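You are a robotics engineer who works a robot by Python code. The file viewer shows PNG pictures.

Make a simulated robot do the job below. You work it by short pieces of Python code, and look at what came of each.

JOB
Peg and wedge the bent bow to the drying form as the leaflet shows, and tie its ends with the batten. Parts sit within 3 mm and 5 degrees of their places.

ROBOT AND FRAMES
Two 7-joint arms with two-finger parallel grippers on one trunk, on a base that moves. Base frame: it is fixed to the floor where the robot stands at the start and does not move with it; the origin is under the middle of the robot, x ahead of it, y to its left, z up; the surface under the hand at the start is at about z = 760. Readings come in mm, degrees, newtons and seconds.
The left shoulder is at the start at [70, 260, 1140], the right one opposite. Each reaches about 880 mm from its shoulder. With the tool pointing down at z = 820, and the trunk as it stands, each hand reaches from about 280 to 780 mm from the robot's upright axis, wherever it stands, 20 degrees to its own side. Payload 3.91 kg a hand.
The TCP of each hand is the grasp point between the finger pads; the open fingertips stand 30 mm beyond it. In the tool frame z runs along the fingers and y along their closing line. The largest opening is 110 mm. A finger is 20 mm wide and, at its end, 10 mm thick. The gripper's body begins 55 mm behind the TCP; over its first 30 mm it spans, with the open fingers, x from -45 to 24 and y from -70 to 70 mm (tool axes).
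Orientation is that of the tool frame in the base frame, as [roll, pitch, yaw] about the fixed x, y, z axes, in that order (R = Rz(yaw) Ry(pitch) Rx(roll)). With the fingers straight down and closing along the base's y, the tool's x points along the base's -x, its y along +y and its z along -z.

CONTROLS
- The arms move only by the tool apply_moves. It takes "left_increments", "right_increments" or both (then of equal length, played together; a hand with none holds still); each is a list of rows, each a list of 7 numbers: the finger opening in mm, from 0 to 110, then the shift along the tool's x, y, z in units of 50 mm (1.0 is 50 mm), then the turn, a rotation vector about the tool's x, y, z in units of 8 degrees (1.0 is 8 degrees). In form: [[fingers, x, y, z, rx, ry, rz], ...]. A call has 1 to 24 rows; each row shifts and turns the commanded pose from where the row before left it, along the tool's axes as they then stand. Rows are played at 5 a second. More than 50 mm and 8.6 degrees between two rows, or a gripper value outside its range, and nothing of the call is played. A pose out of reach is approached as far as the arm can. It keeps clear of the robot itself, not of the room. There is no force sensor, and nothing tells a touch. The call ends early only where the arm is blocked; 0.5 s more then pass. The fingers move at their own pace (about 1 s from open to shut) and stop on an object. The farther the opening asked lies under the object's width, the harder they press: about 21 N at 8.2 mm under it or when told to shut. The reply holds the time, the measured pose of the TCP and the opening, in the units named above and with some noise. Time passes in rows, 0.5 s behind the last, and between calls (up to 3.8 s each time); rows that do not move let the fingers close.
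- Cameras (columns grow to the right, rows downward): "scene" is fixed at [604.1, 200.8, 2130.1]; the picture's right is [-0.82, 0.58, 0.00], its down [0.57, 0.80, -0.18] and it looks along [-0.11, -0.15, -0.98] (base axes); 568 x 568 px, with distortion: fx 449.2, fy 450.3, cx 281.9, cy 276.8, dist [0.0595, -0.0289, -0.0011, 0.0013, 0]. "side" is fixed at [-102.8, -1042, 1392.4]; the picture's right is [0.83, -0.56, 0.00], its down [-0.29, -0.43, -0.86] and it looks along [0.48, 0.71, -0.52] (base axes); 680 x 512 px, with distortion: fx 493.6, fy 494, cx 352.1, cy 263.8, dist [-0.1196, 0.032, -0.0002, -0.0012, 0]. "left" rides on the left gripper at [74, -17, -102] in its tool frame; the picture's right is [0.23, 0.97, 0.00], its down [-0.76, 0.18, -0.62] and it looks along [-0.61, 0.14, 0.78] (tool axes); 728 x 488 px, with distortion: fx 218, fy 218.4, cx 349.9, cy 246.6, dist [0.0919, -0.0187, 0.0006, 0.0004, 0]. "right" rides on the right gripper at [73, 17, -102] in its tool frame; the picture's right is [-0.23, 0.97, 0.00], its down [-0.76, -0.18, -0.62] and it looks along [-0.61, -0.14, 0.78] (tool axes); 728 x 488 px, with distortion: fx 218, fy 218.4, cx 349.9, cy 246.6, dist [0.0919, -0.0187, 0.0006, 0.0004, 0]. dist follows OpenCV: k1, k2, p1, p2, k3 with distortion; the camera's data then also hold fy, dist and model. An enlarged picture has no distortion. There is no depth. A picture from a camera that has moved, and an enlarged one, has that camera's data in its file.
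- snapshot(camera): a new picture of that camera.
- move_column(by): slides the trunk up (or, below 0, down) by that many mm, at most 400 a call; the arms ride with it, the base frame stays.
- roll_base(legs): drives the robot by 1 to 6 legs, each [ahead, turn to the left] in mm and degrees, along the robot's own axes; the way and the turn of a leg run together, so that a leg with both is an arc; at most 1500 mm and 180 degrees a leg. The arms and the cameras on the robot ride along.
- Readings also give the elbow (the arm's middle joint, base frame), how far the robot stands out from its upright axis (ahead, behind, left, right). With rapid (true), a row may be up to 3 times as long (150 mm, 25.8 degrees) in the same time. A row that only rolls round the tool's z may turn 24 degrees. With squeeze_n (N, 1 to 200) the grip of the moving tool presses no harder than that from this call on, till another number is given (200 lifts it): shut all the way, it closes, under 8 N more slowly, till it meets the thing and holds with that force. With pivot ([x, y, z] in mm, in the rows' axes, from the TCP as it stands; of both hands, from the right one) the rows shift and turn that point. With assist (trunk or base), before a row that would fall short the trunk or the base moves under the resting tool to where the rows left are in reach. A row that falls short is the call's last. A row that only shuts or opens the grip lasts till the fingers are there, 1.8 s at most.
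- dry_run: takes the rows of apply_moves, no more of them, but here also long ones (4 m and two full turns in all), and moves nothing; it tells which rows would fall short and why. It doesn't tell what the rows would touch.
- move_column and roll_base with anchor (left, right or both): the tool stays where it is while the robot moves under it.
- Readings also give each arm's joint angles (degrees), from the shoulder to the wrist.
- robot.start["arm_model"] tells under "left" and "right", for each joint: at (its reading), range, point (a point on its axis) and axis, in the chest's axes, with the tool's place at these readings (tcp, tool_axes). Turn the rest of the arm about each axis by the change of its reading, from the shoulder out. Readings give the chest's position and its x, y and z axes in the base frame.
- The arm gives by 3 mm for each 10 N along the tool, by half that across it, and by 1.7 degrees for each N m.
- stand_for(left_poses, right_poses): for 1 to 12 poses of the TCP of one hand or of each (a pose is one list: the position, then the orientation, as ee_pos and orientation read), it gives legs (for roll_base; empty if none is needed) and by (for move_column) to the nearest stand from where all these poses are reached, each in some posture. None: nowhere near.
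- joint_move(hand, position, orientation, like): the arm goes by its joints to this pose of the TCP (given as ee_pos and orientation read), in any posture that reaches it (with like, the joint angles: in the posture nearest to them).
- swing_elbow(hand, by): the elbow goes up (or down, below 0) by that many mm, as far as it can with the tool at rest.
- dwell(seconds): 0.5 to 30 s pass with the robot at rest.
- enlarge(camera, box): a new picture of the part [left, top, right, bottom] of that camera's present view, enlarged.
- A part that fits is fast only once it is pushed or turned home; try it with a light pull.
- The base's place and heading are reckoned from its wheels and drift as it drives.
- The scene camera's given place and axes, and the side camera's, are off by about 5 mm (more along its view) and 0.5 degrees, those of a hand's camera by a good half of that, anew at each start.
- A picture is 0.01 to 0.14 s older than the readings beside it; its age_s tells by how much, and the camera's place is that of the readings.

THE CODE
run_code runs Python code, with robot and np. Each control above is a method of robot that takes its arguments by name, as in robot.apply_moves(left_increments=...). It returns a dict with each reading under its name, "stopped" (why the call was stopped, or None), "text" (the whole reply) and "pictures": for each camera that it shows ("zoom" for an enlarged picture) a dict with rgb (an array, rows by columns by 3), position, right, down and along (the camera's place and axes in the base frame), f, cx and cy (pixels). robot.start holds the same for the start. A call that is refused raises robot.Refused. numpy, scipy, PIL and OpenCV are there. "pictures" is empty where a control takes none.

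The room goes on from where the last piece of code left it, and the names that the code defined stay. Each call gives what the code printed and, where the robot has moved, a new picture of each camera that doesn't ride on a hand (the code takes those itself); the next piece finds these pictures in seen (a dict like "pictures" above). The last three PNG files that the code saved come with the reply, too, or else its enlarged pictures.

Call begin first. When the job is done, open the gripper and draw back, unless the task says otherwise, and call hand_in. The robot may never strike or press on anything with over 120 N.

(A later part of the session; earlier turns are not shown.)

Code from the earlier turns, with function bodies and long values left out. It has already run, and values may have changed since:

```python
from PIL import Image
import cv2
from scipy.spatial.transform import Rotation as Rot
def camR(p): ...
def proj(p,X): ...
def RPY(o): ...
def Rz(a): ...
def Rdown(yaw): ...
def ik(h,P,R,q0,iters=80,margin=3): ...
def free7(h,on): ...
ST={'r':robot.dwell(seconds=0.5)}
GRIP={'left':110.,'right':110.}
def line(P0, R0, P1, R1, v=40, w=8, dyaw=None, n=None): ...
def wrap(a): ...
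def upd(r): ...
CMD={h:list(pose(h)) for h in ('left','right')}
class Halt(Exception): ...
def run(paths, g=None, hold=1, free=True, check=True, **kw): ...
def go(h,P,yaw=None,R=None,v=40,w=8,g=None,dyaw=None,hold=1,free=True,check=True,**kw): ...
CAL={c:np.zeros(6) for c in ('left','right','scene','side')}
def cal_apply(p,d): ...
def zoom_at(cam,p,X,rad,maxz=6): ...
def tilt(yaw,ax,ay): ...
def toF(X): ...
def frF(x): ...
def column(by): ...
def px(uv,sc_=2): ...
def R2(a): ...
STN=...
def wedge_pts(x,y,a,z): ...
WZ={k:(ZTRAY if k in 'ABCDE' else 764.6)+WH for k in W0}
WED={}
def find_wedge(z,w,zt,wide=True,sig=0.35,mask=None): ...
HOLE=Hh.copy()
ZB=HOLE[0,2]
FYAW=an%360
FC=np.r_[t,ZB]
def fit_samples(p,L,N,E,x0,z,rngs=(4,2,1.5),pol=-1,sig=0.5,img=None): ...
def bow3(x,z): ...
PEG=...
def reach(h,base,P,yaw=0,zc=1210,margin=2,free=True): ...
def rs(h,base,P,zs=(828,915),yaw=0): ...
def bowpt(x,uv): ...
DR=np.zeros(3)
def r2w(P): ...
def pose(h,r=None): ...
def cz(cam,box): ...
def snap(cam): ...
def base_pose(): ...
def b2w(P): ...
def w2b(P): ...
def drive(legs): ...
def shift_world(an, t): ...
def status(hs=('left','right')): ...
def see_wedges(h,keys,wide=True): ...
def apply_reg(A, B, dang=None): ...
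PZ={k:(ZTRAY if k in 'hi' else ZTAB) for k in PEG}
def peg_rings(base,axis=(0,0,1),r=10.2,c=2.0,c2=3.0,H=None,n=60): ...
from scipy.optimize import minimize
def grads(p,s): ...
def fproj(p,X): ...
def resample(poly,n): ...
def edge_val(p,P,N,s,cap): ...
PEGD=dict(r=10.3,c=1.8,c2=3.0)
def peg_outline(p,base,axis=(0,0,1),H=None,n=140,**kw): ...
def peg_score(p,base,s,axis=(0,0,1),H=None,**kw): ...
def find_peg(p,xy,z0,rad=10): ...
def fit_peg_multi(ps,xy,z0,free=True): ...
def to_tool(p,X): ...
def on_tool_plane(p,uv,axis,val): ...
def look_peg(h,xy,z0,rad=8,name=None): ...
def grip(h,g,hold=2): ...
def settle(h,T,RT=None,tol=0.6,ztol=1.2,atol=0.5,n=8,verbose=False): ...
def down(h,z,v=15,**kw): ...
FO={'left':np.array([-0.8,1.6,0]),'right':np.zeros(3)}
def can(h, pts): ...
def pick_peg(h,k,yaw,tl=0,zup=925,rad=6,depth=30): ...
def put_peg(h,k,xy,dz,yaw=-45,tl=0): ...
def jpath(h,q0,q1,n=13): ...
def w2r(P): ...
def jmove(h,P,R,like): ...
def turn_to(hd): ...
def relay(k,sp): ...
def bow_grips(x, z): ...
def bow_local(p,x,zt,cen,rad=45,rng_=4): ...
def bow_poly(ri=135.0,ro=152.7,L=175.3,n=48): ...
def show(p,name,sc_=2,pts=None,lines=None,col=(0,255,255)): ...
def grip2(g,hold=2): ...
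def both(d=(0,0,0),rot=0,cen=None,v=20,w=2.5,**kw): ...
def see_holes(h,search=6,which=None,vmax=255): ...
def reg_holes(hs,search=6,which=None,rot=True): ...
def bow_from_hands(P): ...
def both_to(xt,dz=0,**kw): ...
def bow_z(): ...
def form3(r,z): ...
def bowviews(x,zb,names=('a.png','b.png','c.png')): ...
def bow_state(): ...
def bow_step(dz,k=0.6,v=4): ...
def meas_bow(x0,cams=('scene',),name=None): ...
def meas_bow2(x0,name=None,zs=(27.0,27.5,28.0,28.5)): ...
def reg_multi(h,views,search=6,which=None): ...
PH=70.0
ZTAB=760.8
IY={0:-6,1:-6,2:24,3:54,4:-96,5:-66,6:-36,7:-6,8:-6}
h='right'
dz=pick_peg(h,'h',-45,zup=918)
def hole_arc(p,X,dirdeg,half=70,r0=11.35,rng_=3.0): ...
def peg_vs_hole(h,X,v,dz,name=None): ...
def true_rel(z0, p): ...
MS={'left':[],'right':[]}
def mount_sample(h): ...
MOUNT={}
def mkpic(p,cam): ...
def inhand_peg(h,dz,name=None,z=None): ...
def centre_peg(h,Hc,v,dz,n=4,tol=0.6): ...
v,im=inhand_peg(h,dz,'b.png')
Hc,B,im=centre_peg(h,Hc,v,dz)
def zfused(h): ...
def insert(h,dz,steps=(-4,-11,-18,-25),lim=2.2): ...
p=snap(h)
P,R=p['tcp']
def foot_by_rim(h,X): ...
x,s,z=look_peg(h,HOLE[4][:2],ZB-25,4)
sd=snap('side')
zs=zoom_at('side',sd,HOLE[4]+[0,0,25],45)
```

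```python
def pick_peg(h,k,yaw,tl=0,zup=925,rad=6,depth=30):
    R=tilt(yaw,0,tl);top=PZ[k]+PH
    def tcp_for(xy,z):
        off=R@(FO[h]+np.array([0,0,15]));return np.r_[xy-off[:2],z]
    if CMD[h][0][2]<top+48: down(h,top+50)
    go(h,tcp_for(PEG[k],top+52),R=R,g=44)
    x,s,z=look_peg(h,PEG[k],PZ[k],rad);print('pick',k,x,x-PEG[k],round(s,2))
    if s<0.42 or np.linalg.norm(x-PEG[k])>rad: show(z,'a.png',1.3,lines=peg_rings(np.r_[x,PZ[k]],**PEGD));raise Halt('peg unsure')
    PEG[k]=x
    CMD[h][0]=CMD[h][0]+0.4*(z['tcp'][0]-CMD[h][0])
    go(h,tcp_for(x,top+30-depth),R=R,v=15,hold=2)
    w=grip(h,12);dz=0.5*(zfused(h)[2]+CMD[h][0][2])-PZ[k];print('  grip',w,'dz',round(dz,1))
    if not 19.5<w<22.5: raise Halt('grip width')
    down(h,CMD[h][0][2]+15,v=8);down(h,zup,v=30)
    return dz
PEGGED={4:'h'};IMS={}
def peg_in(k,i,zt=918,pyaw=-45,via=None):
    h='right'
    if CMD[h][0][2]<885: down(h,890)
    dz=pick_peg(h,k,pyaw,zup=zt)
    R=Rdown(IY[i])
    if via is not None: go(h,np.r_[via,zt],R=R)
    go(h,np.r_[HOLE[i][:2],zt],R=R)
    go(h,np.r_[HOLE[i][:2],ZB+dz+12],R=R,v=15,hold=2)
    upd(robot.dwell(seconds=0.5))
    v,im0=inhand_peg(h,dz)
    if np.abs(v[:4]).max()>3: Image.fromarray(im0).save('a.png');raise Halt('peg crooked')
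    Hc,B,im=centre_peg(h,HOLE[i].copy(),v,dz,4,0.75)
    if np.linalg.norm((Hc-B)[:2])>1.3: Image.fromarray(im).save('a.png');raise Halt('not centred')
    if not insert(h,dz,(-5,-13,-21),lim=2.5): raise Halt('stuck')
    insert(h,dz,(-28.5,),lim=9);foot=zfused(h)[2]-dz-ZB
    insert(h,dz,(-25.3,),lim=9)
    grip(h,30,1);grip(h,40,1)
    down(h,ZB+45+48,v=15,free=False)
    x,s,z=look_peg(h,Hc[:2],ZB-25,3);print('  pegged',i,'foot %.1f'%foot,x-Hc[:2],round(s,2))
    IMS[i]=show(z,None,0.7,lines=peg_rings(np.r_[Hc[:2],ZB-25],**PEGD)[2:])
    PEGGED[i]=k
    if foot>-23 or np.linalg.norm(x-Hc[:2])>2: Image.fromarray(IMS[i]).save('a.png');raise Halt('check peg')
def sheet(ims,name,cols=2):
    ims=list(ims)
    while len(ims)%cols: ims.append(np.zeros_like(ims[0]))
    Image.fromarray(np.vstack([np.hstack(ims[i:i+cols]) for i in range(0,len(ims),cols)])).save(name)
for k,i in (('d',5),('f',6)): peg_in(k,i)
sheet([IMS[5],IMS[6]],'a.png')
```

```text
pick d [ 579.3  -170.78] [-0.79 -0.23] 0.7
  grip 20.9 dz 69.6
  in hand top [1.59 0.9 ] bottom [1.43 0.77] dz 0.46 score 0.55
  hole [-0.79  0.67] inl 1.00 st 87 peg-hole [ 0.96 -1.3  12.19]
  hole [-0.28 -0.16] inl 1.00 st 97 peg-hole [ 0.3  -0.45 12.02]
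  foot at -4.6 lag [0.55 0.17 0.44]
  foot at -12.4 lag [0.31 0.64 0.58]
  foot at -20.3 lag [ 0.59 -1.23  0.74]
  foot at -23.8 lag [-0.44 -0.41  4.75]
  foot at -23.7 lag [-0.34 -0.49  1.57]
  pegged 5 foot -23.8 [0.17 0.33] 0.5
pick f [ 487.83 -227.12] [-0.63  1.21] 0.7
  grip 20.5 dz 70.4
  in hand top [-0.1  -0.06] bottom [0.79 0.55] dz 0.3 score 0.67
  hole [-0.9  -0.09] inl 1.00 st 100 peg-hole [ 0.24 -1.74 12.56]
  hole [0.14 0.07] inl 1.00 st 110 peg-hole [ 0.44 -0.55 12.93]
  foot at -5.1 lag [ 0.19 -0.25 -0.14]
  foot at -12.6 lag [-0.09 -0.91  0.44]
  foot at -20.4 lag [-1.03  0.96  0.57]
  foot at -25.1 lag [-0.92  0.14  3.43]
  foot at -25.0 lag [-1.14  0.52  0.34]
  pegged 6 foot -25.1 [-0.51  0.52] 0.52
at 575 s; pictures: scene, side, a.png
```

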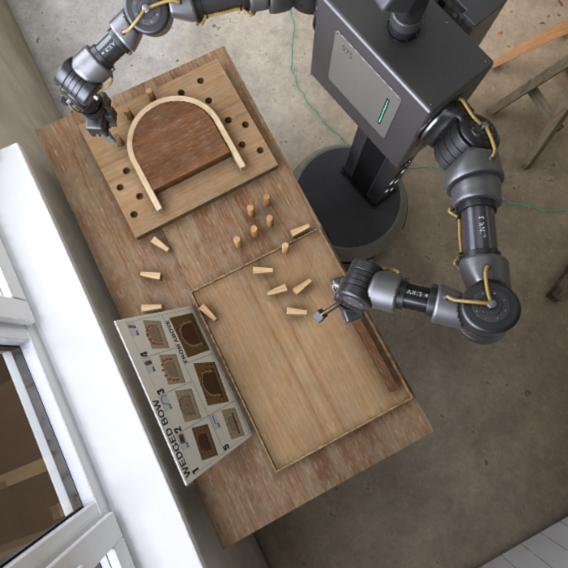

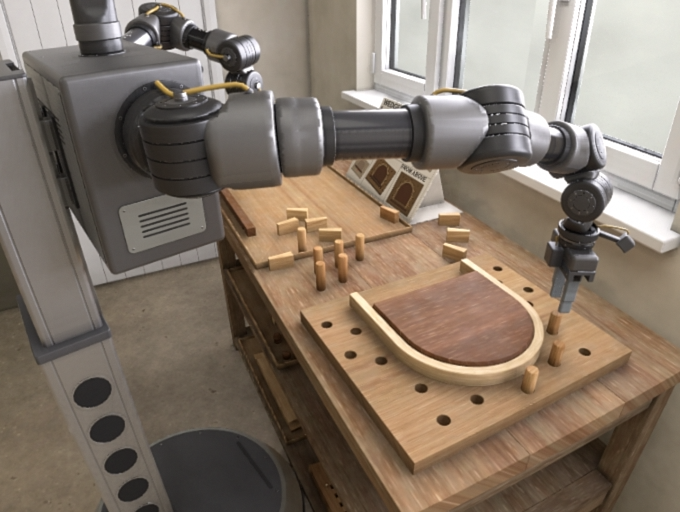

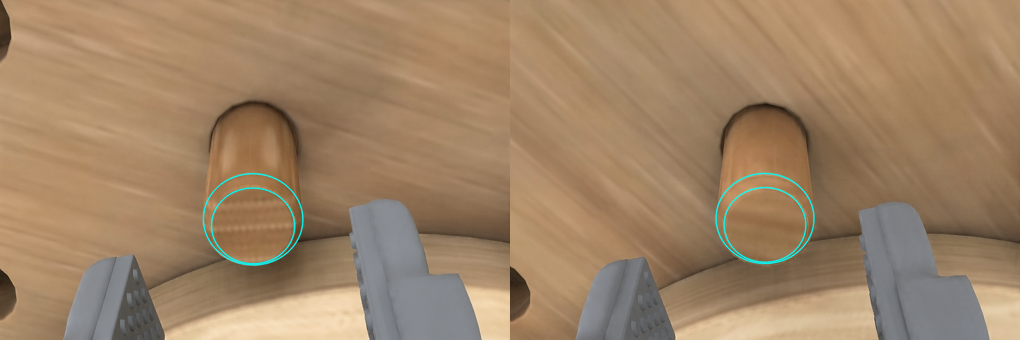

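```python
for k,i in (('c',7),('g',8),('b',3),('e',2)): peg_in(k,i)
sheet([IMS[i] for i in (7,8,3,2)],'a.png')
```

```text
pick c [ 516.69 -167.54] [-1.   -1.03] 0.69
  grip 20.9 dz 70.7
  in hand top [-0.93 -0.42] bottom [-0.55  0.26] dz 0.02 score 0.57
  hole [ 0.03 -0.26] inl 1.00 st 99 peg-hole [-0.01 -0.22 11.95]
  foot at -5.0 lag [ 0.3  -0.43 -0.02]
  foot at -12.5 lag [-0.35 -0.27  0.48]
  foot at -20.5 lag [-0.27 -0.39  0.53]
  foot at -25.3 lag [-0.59 -0.45  3.15]
  foot at -25.2 lag [-0.51 -0.5   0.05]
  pegged 7 foot -25.3 [-0.53  0.25] 0.52
pick g [ 427.2  -225.69] [-0.92  1.05] 0.7
  grip 21.0 dz 70.0
  in hand top [-0.56 -0.06] bottom [0.5  0.25] dz 0.39 score 0.61
  hole [-0.18 -0.82] inl 1.00 st 101 peg-hole [-0.27 -0.2  12.49]
  foot at -4.1 lag [-0.6   0.22  0.91]
  foot at -11.6 lag [0.13 0.59 1.37]
  foot at -20.3 lag [-0.06  0.45  0.71]
  foot at -25.2 lag [0.4  0.13 3.33]
  foot at -24.1 lag [ 0.13 -0.03  1.19]
  pegged 8 foot -25.2 [0.33 0.73] 0.55
pick b [ 455.41 -166.27] [-1.23  0.57] 0.68
  grip 20.9 dz 69.8
  in hand top [-0.58  0.06] bottom [0.23 0.61] dz 0.17 score 0.69
  hole [-0.41  0.61] inl 0.91 st 92 peg-hole [ 2.13 -1.11 11.6 ]
  hole [ 0.82 -0.87] inl 0.82 st 88 peg-hole [-0.13  0.45 11.55]
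  foot at -5.0 lag [-0.19  0.89 -0.01]
  foot at -13.5 lag [-0.2   0.63 -0.52]
  foot at -20.8 lag [ 0.32 -0.5   0.18]
  foot at -25.3 lag [0.07 0.48 3.16]
  foot at -25.3 lag [0.08 0.45 0.04]
  pegged 3 foot -25.3 [-1.33  1.07] 0.51
pick e [ 367.17 -227.89] [-0.95 -0.22] 0.72
  grip 20.9 dz 71.4
  in hand top [-1.05  0.1 ] bottom [-0.43  0.28] dz 0.31 score 0.66
  hole [-0.81 -0.  ] inl 0.89 st 78 peg-hole [-0.01  0.97 10.69]
  hole [0.56 0.44] inl 0.89 st 78 peg-hole [-0.23  0.17 11.17]
  foot at -4.0 lag [-0.43 -0.15  0.96]
  foot at -13.2 lag [-0.83  0.68 -0.24]
  foot at -21.1 lag [ 0.52  0.05 -0.14]
  foot at -25.1 lag [-0.46  1.43  3.44]
  foot at -25.2 lag [0.   1.48 0.12]
  pegged 2 foot -25.1 [ 0.34 -0.26] 0.5
at 667 s; pictures: scene, side, a.png
```

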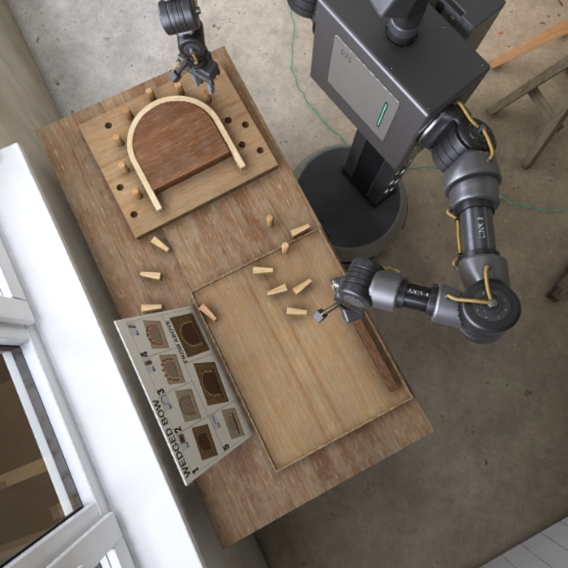

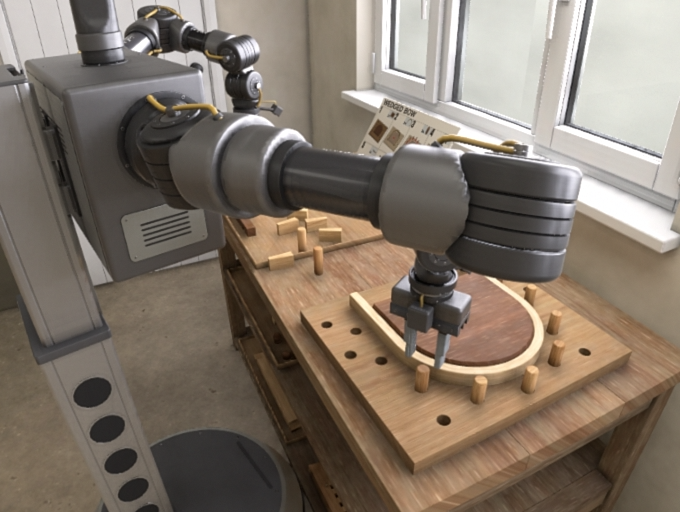

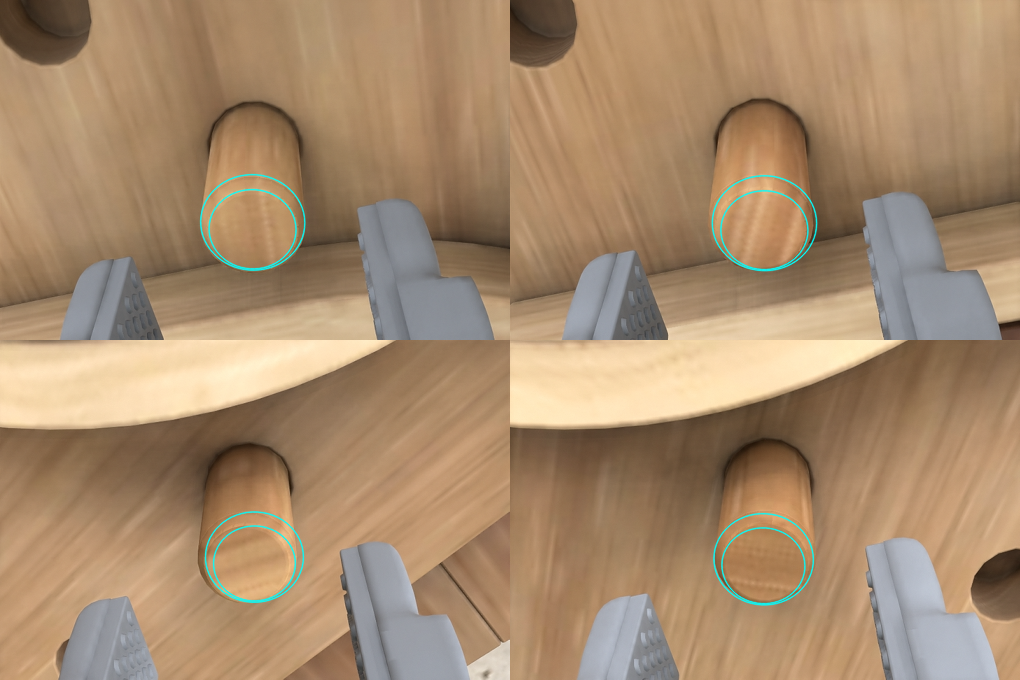

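```python
go('right',(430,-400,900),-20)
column(50);status()
for k,i in (('a',1),('i',0)): peg_in(k,i,zt=915)
sheet([IMS[i] for i in (1,0)],'a.png')
```

```text
left [ 393.52  171.43 1009.  ] [179.6    0.1  -16.22] w 27.9 q [110.4, 51.1, -117.2, 119.0, -74.1, 6.0, -44.6]
right [ 429.12 -400.13  950.7 ] [179.9    0.2  -20.02] w 39.9 q [98.5, 32.3, -112.9, 119.7, -70.5, -2.4, 19.7]
base [ -30.25 -211.96    4.19] chest z 1258.1 t 671.0
pick a [ 398.45 -165.9 ] [-0.19  0.49] 0.69
  grip 21.0 dz 69.6
  in hand top [-1.03 -0.42] bottom [-0.74  0.34] dz 0.14 score 0.42
  hole [-0.25 -0.49] inl 0.77 st 48 peg-hole [-1.43 -0.67  9.9 ]
  hole [0.07 0.05] inl 0.79 st 26 peg-hole [ 0.3  -0.27 11.43]
  foot at -4.7 lag [0.88 1.6  0.26]
  foot at -13.0 lag [ 0.44 -0.17  0.03]
  foot at -15.0 lag [0.24 0.28 5.99]
Traceback (most recent call last):
  File "code78", line 3, in <module>
    for k,i in (('a',1),('i',0)): peg_in(k,i,zt=915)
                                  ~~~~~~^^^^^^^^^^^^
  File "code76", line 30, in peg_in
    if not insert(h,dz,(-5,-13,-21),lim=2.5): raise Halt('stuck')
                                              ^^^^^^^^^^^^^^^^^^^
Halt: stuck
at 687 s; pictures: scene, side, 1452_zoom.png, 1454_zoom.png, 1457_zoom.png
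```

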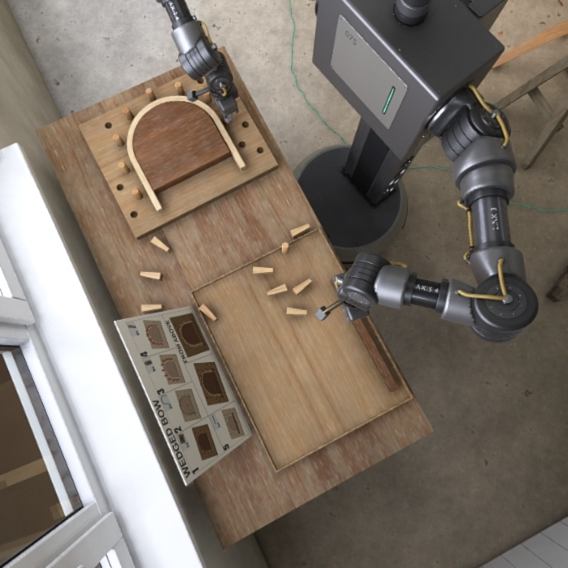

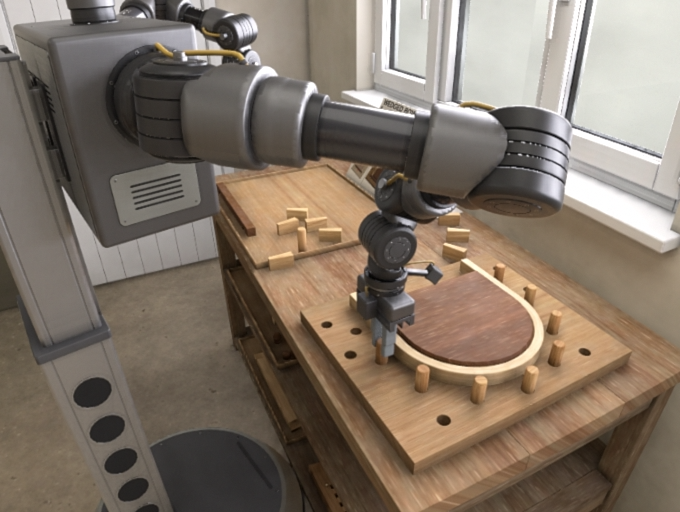

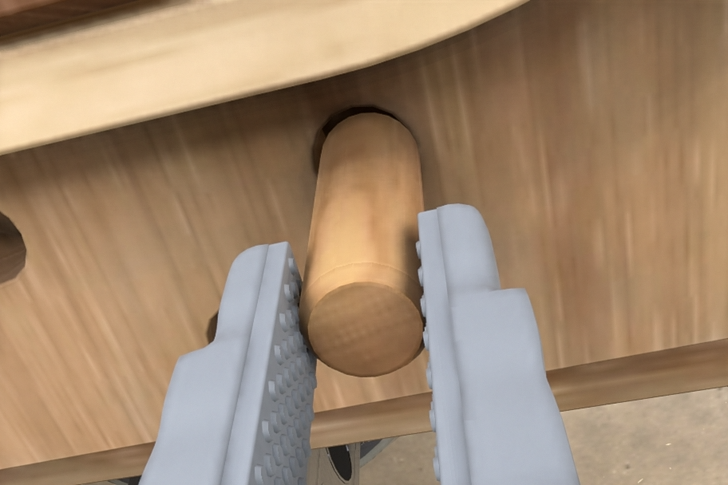

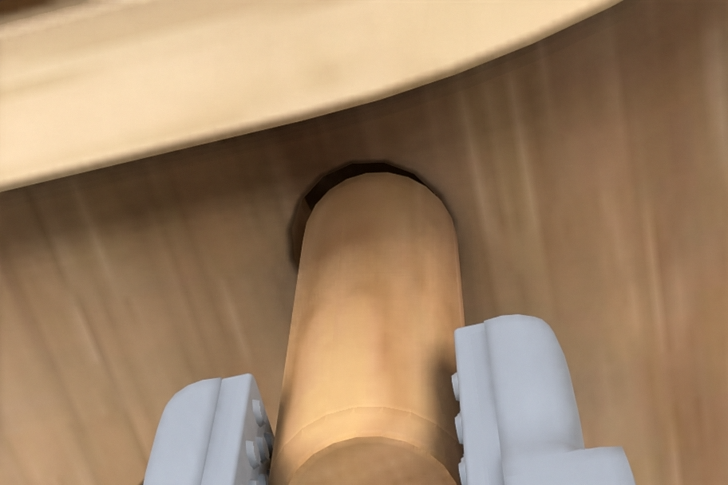

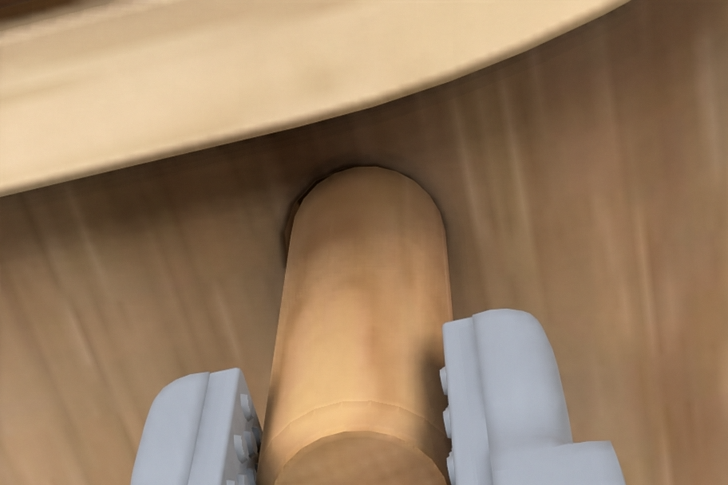

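```python
h='right';dz=69.6
insert(h,dz,(-15.5,),lim=9);status(['right'])
sd=snap('side');zs=zoom_at('side',sd,HOLE[1]+[0,0,35],50);show(zs,'a.png',1.5,lines=peg_rings(np.r_[HOLE[1][:2],ZB-25],**PEGD)[2:]);
p=snap(h);z=zoom_at(h,p,HOLE[1]+[0,0,25],40);show(z,'b.png',1.4,lines=peg_rings(np.r_[HOLE[1][:2],ZB-25],**PEGD)[2:]);
```

```text
foot at -14.9 lag [0.46 0.14 0.56]
right [ 317.98 -521.58  845.8 ] [180.     0.    -6.12] w 20.7 q [84.6, 53.2, -123.4, 131.3, -61.7, -26.4, -7.4]
base [ -29.35 -211.06    4.2 ] chest z 1258.3 t 687.5
at 688 s; pictures: scene, side, a.png, b.png
```

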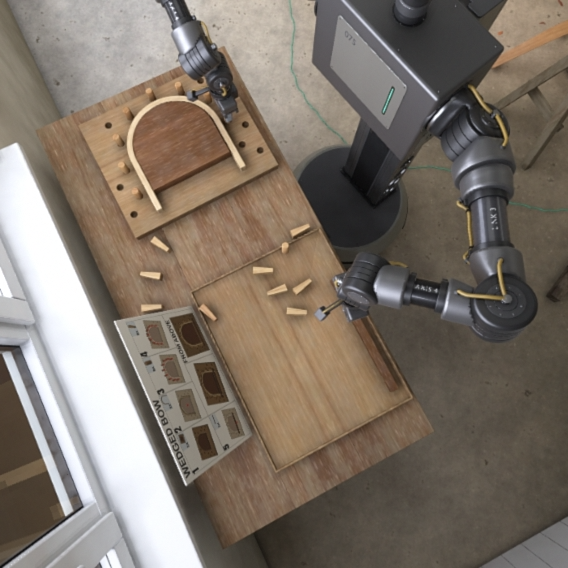

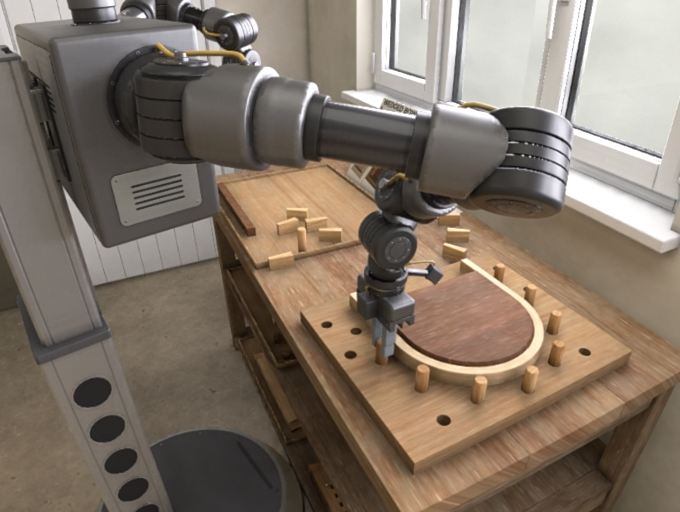

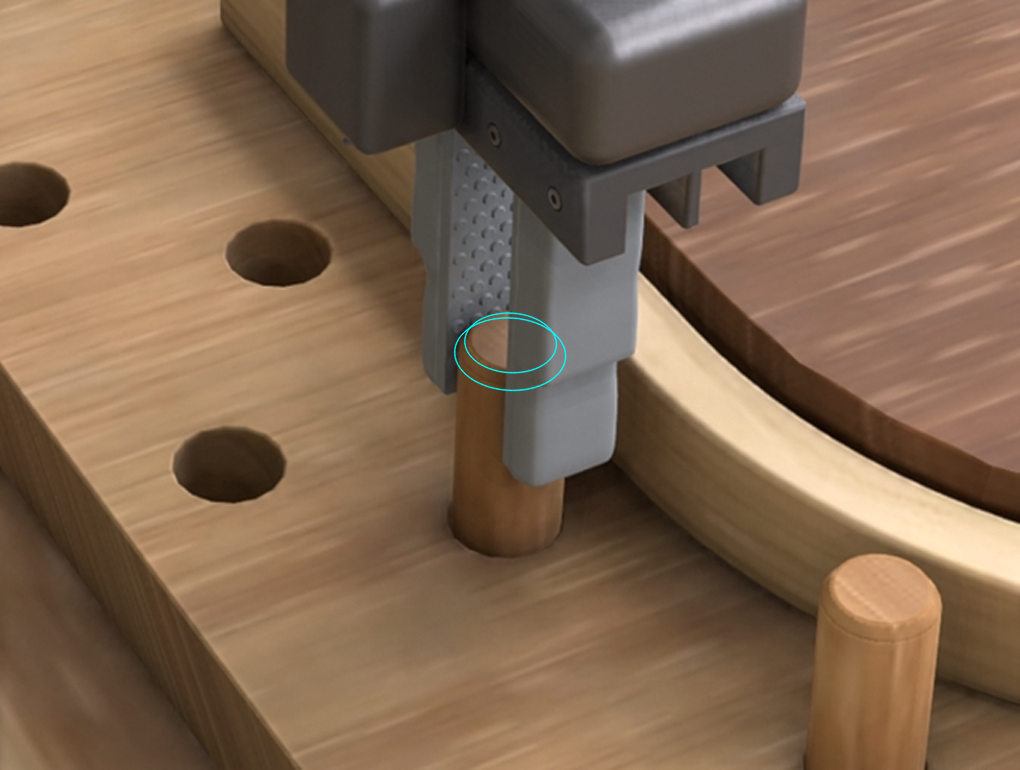

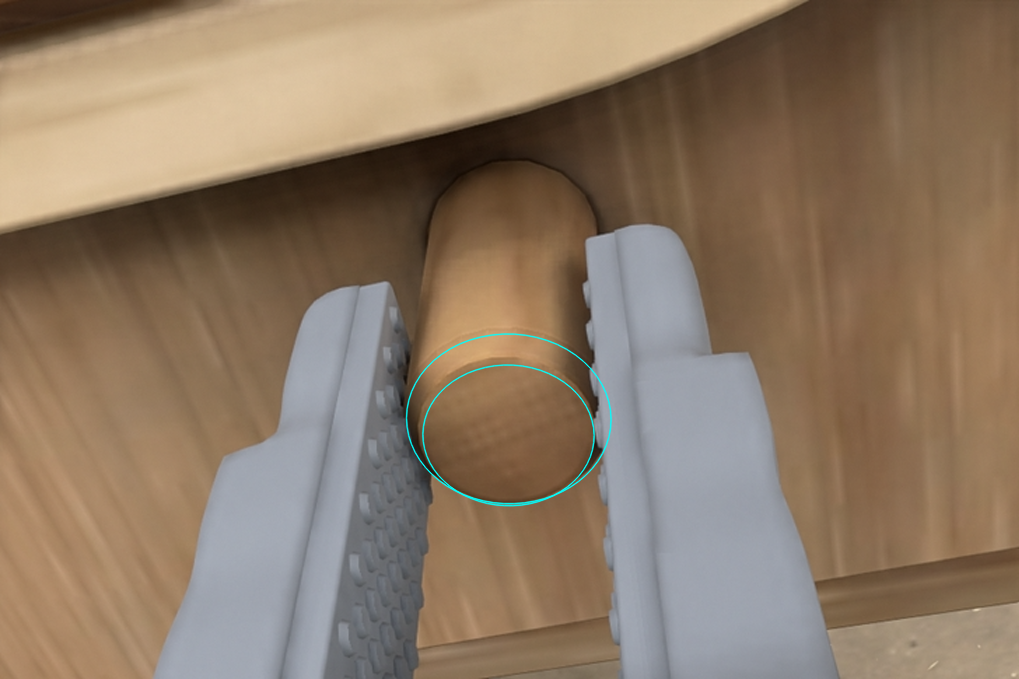

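```python
grip(h,30,1);grip(h,40,1);down(h,ZB+45+50,v=15,free=False);PEGGED[1]='a'
def peg_depth(h,dz):
    p=snap(h);P,R=p['tcp'];z=zoom_at(h,p,P+R@np.array([0,0,42]),48)
    sc_=[(max(peg_score(z,P+R@np.array([x,0.3,dz+d]),2.0,-R[:,2]) for x in (-1,0,1)),d) for d in np.arange(-4,16,1.0)]
    s,d=max(sc_);print('  slip',d,round(s,2));return d,z
go(h,(400,-300,925),-45)
dz=pick_peg(h,'i',-45,zup=925)
d,z=peg_depth(h,dz);show(z,'a.png',1)
go(h,np.r_[HOLE[0][:2],925],IY[0])
d,z=peg_depth(h,dz);show(z,'b.png',1);
```

```text
pick i [409.18 -67.74] [-0.9  -0.28] 0.65
  grip 21.1 dz 70.7
  slip -1.0 0.66
  slip 1.0 0.71
at 702 s; pictures: scene, side, a.png, b.png
```

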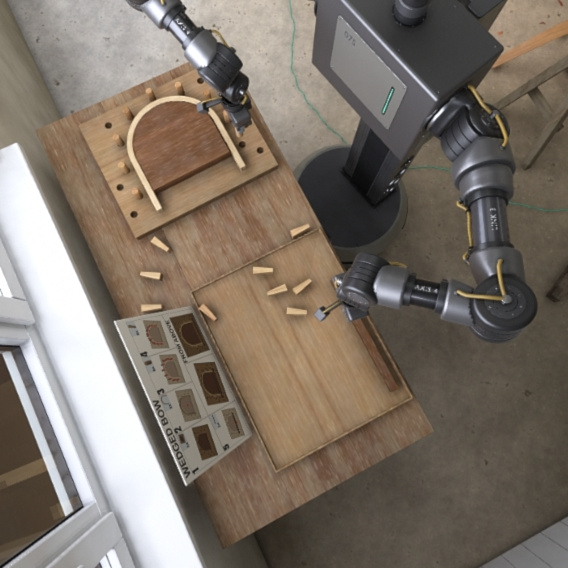

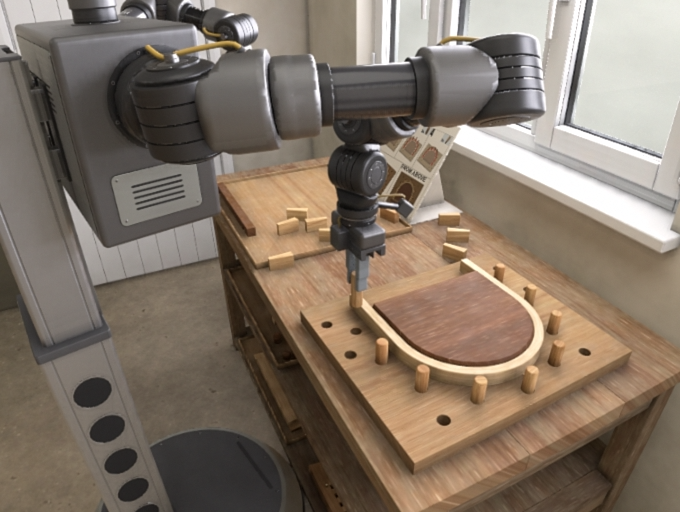

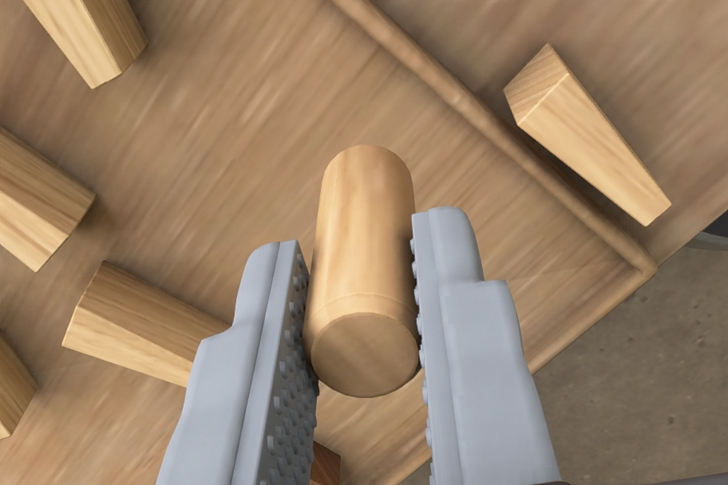

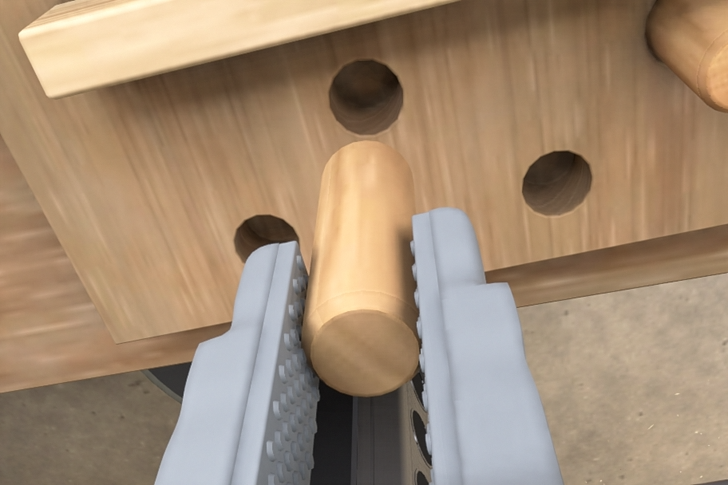

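```python
i=0;dz=dz+0.5;R=Rdown(IY[i])
go(h,np.r_[HOLE[i][:2],ZB+dz+12],R=R,v=12,hold=2);upd(robot.dwell(seconds=0.5))
v,im0=inhand_peg(h,dz,'b.png')
Hc,B,im=centre_peg(h,HOLE[i].copy(),v,dz,4,0.75)
if np.linalg.norm((Hc-B)[:2])>1.3: raise Halt('not centred')
if not insert(h,dz,(-5,-13,-20),lim=2.5): raise Halt('stuck')
insert(h,dz,(-28.5,),lim=9);insert(h,dz,(-25.3,),lim=9)
grip(h,30,1);grip(h,40,1);down(h,ZB+45+60,v=15,free=False);PEGGED[0]='i'
go(h,(420,-200,960),0)
def check_pegs(name='a.png'):
    sc=snap('scene');sd=snap('side');ims=[]
    for i in range(9):
        X=HOLE[i]+[0,0,30];ps=[zoom_at('side',sd,X,40),zoom_at('scene',sc,X,40)]
        def f(v,s):
            tot=0
            for p in ps:
                uv=fproj(p,np.vstack(peg_rings((v[0],v[1],ZB-25+v[2]),n=32,**PEGD)[2:]+peg_rings((v[0],v[1],ZB+20),n=32,**PEGD)[1:2]))
                hull=uv[cv2.convexHull(uv.astype(np.float32),returnPoints=False)[:,0]];P,N=resample(hull,120)
                tot+=edge_val(p,P,N,s,1.5).mean()
            return -tot
        v=np.r_[HOLE[i][:2],0]
        for s in (2,1): r=minimize(f,v,args=(s,),method='Nelder-Mead',options=dict(xatol=0.02,fatol=1e-4,initial_simplex=np.r_[[v],v+np.eye(3)*0.6]));v=r.x
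        print('peg',i,'top off (u,v)',toF(np.r_[v[:2],ZB])[:2]-toF(HOLE[i])[:2],'height %.1f'%(45+v[2]),round(-r.fun,2))
        im=show(ps[0],None,1,lines=peg_rings(np.r_[HOLE[i][:2],ZB-25],**PEGD)[2:]);c_=proj(ps[0],X)[0];ims.append(cv2.getRectSubPix(im,(300,330),(float(c_[0]),float(c_[1]))))
    sheet(ims,name,5)
check_pegs();x=meas_bow2(np.r_[FC[:2],FYAW],None,(29.5,))
```

```text
in hand top [ 0.09 -0.11] bottom [-0.08  0.41] dz 0.37 score 0.61
  hole [ 0.87 -0.04] inl 0.96 st 46 peg-hole [ 0.36 -0.68 11.04]
  hole [-0.05  0.03] inl 0.96 st 46 peg-hole [ 0.42 -0.71 11.08]
  hole [-1.68  0.04] inl 0.98 st 48 peg-hole [ 0.56  0.6  11.73]
  hole [0.5  0.25] inl 0.96 st 49 peg-hole [ 0.07 -0.11 11.45]
  foot at -4.9 lag [ 0.53 -0.61  0.1 ]
  foot at -12.7 lag [ 1.16 -0.02  0.29]
  foot at -19.5 lag [-0.28 -0.29  0.47]
  foot at -24.8 lag [ 1.11 -0.24  3.66]
  foot at -24.8 lag [ 1.19 -0.34  0.54]
peg 0 top off (u,v) [-0.63 -0.24] height 44.7 0.75
peg 1 top off (u,v) [0.54 1.5 ] height 46.4 0.74
peg 2 top off (u,v) [0.07 0.1 ] height 45.3 0.78
peg 3 top off (u,v) [-0.41 -0.62] height 44.8 0.73
peg 4 top off (u,v) [-0.03 -0.34] height 45.4 1.14
peg 5 top off (u,v) [-0.13 -0.18] height 45.5 1.05
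peg 6 top off (u,v) [ 0.51 -0.2 ] height 45.2 1.05
peg 7 top off (u,v) [0.3  0.15] height 45.3 1.02
peg 8 top off (u,v) [0.43 0.17] height 45.2 1.09
29.5 [array([ 0.34, -0.97, -0.16,  0.67]), array([ 0.34, -0.7 ,  0.06,  0.92])]
at 717 s; pictures: scene, side, b.png, a.png
```

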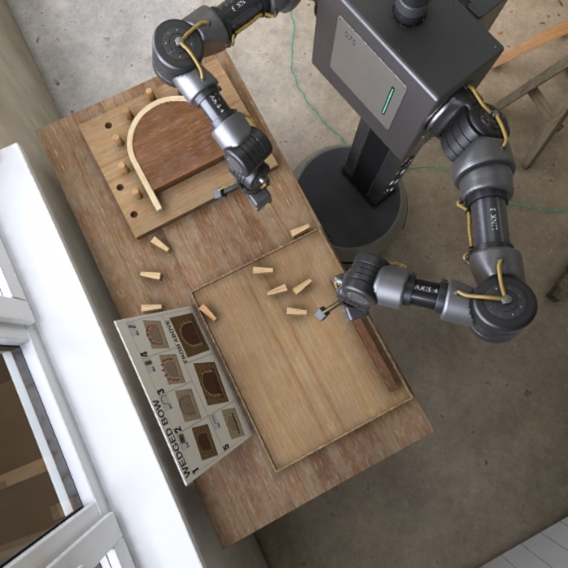

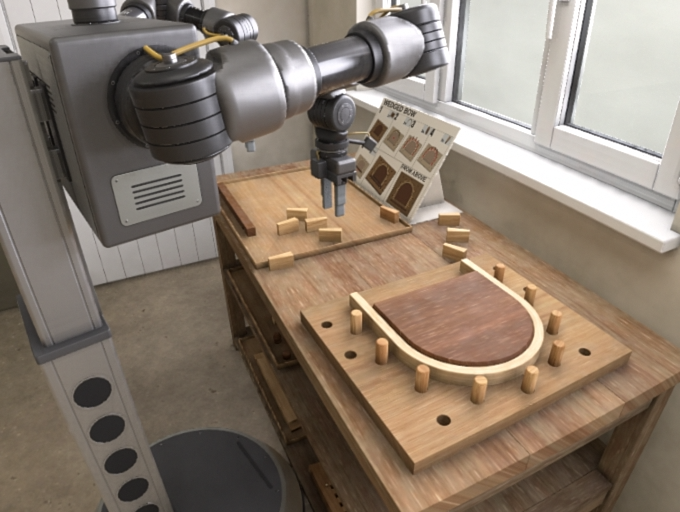

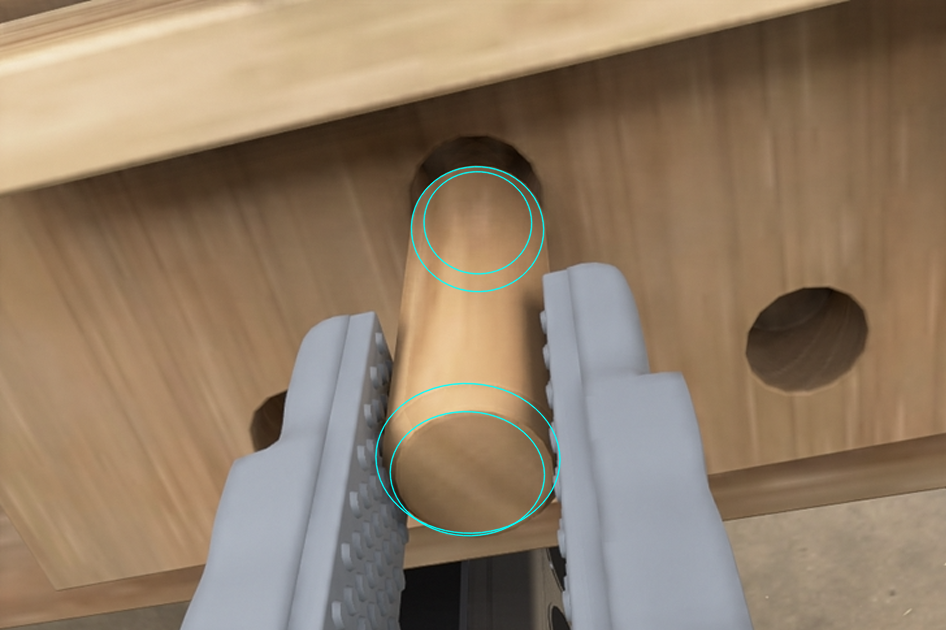

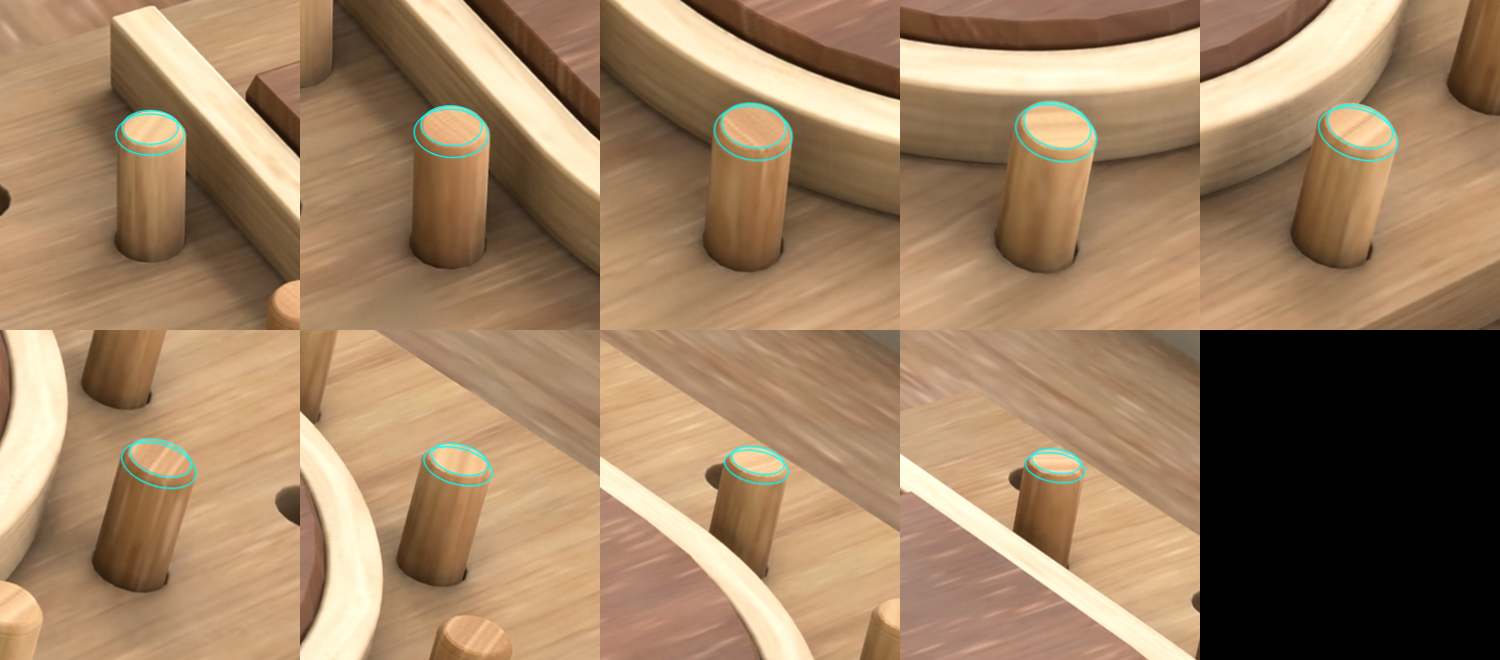

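```python
upd(robot.dwell(seconds=0.5)); status()
WR=161.3;HALF=np.degrees(np.arctan(5/59.7))
def wtarget(i,back=0.,dr=0.):
    an,b=STN[i];n=R2(an)[:,0];t=-R2(an)[:,1]
    c=np.array(b)+n*(WR+dr+back*0.083)+t*(-0.2-back)
    return np.r_[frF(np.r_[c,0])[:2],wrap(FYAW+an-90-HALF)]
def wtool(w,side,off,z,h='right',tl=0):
    # side +1: camera on the wedge's outer (peg) side; -1: on its bow side
    R=tilt(w[2]+90*side,0,tl);n=R2(w[2]+90)[:,0]
    return np.r_[w[:2]+off*n-(R@(FO[h]+np.array([0,0,21 if tl else 0])))[:2],z],R
def reachR(h,base,P,R,zc):
    p=R2(-base[2])@(np.array(P[:2])-base[:2]);free7(h,True)
    try:
        for q0 in ([105,42,-120,100,-65,8,0],[90,10,-100,90,-50,10,0]):
            q,ok=ik(h,np.r_[p,P[2]-zc],Rz(-base[2])@R,q0,60,2)
            if ok and q[2]<0: q[6]=wrap(q[6]);return q
    finally: free7(h,False)
def j7s(h,base,P,R,zs,zc=1210):
    return [None if (q:=reachR(h,base,np.r_[P[:2],z],R,zc)) is None else int(q[6]) for z in zs]
b=base_pose()
for i in range(9):
    print('st',i,wtarget(i),{s:j7s('right',b,*wtool(wtarget(i),s,7,0),(836,900)) for s in (-1,1)})
for hd in (4,25,35,45):
    print(hd,{k:[j7s('right',np.r_[b[:2],hd],*wtool(WED[k],s,7,0),(810,900)) for s in (-1,1)] for k in WED})
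print('G tilted',[(hd,j7s('right',np.r_[b[:2],hd],*wtool(WED['G'],1,0,0,tl=-20),(808,850,900))) for hd in (35,42,50)])
```

```text
left [ 394.62  172.93 1008.9 ] [179.6    0.1  -16.22] w 27.9 q [111.3, 50.9, -118.2, 119.0, -73.5, 6.4, -44.6]
right [ 422.24 -201.03  960.  ] [179.9    0.1   -0.22] w 39.6 q [98.1, 2.2, -108.0, 102.5, -71.1, 4.2, 14.1]
base [ -28.85 -211.16    4.19] chest z 1258.1 t 717.6
st 0 [ 346.05 -430.45   79.01] {-1: [19, 25], 1: [-160, -154]}
st 1 [ 335.82 -524.57   79.01] {-1: [0, 7], 1: [-179, -172]}
st 2 [ 348.7  -607.07  109.01] {-1: [-50, -45], 1: [128, 134]}
st 3 [ 401.1  -672.07  139.01] {-1: [-97, -94], 1: [80, 84]}
st 4 [ 478.98 -702.17  169.01] {-1: [-133, -133], 1: [40, 41]}
st 5 [ 561.47 -689.3  -160.99] {-1: [-163, -165], 1: [6, 6]}
st 6 [ 626.48 -636.9  -130.99] {-1: [168, 167], 1: [-22, -23]}
st 7 [ 656.58 -559.01 -100.99] {-1: [113, 117], 1: [-44, -45]}
st 8 [ 666.8  -464.9  -100.99] {-1: [121, 123], 1: [-37, -37]}
4 {'A': [[None, None], [None, None]], 'B': [[None, None], [None, None]], 'C': [[None, None], [None, None]], 'D': [[None, None], [None, None]], 'E': [[None, None], [None, None]], 'F': [[-55, -49], [119, 126]], 'G': [[None, None], [None, None]], 'H': [[None, None], [None, None]], 'I': [[None, None], [None, None]]}
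25 {'A': [[-69, -67], [96, 102]], 'B': [[None, None], [None, None]], 'C': [[98, 104], [-64, -61]], 'D': [[-42, -39], [127, 133]], 'E': [[None, None], [None, None]], 'F': [[-37, -30], [140, 148]], 'G': [[None, None], [None, None]], 'H': [[None, None], [None, None]], 'I': [[-48, -48], [115, 119]]}
35 {'A': [[-62, -59], [107, 113]], 'B': [[-37, -34], [126, 132]], 'C': [[110, 116], [-57, -54]], 'D': [[-36, -32], [136, 143]], 'E': [[None, -31], [None, 136]], 'F': [[-28, -20], [149, 158]], 'G': [[None, None], [None, None]], 'H': [[None, 88], [None, -82]], 'I': [[-45, -45], [124, 127]]}
45 {'A': [[-56, -52], [116, 122]], 'B': [[-29, -26], [139, 145]], 'C': [[120, 125], [-51, -48]], 'D': [[-31, -26], [144, 150]], 'E': [[-24, -23], [167, 167]], 'F': [[-20, -11], [159, 169]], 'G': [[None, None], [None, None]], 'H': [[85, 86], [-75, -78]], 'I': [[-45, -46], [128, 130]]}
G tilted [(35, [None, 88, 77]), (42, [73, 74, 75]), (50, [79, 80, 80])]
at 718 s; pictures: scene, side
```

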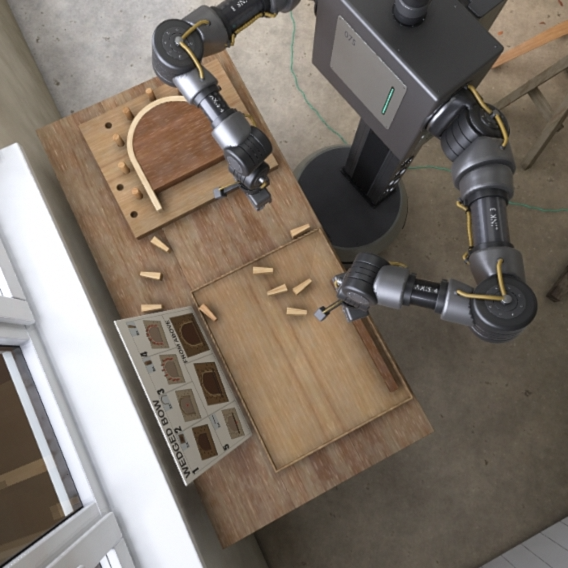

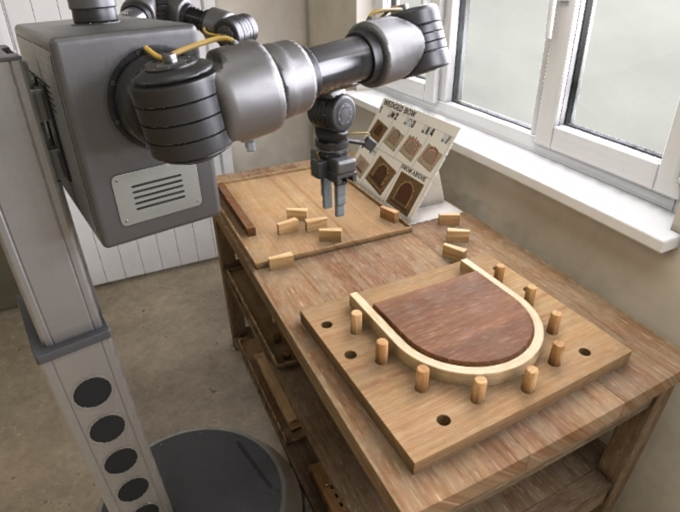

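```python
column(-48)
def look_wedge(h,w,zt,wide=True,name=None):
    upd(robot.dwell(seconds=0.5));p=snap(h);z=zoom_at(h,p,np.r_[w[:2],zt-5],46)
    x,q=find_wedge(z,w,zt,wide)
    im=show(z,name,1.2,lines=[wedge_pts(*x,zt)[[0,1,2,3,0]]])
    return x,q,z,im
h='right';k='F';side=-1;off=7.5
P,R=wtool(WED[k],side,off,WZ[k]+52)
go(h,np.r_[P[:2],905],R=R,g=72);go(h,P,R=R,v=20,hold=2)
x,q,z,im=look_wedge(h,WED[k],WZ[k],name='a.png');print(x,x-WED[k],q);status(['right'])
```

```text
[336.55 -91.39 171.  ] [0.33 0.56 0.22] {'grow': np.float64(0.04), 'inl': np.float64(1.0), 'per': [-0.03, 0.02, -0.04, 0.01]}
right [ 334.6  -101.96  844.4 ] [180.    -0.2   80.98] w 71.4 q [95.0, -18.2, -117.7, 96.8, -60.2, 1.3, -52.7]
base [ -29.75 -210.46    4.19] chest z 1208.3 t 723.8
at 724 s; pictures: scene, side, a.png
```

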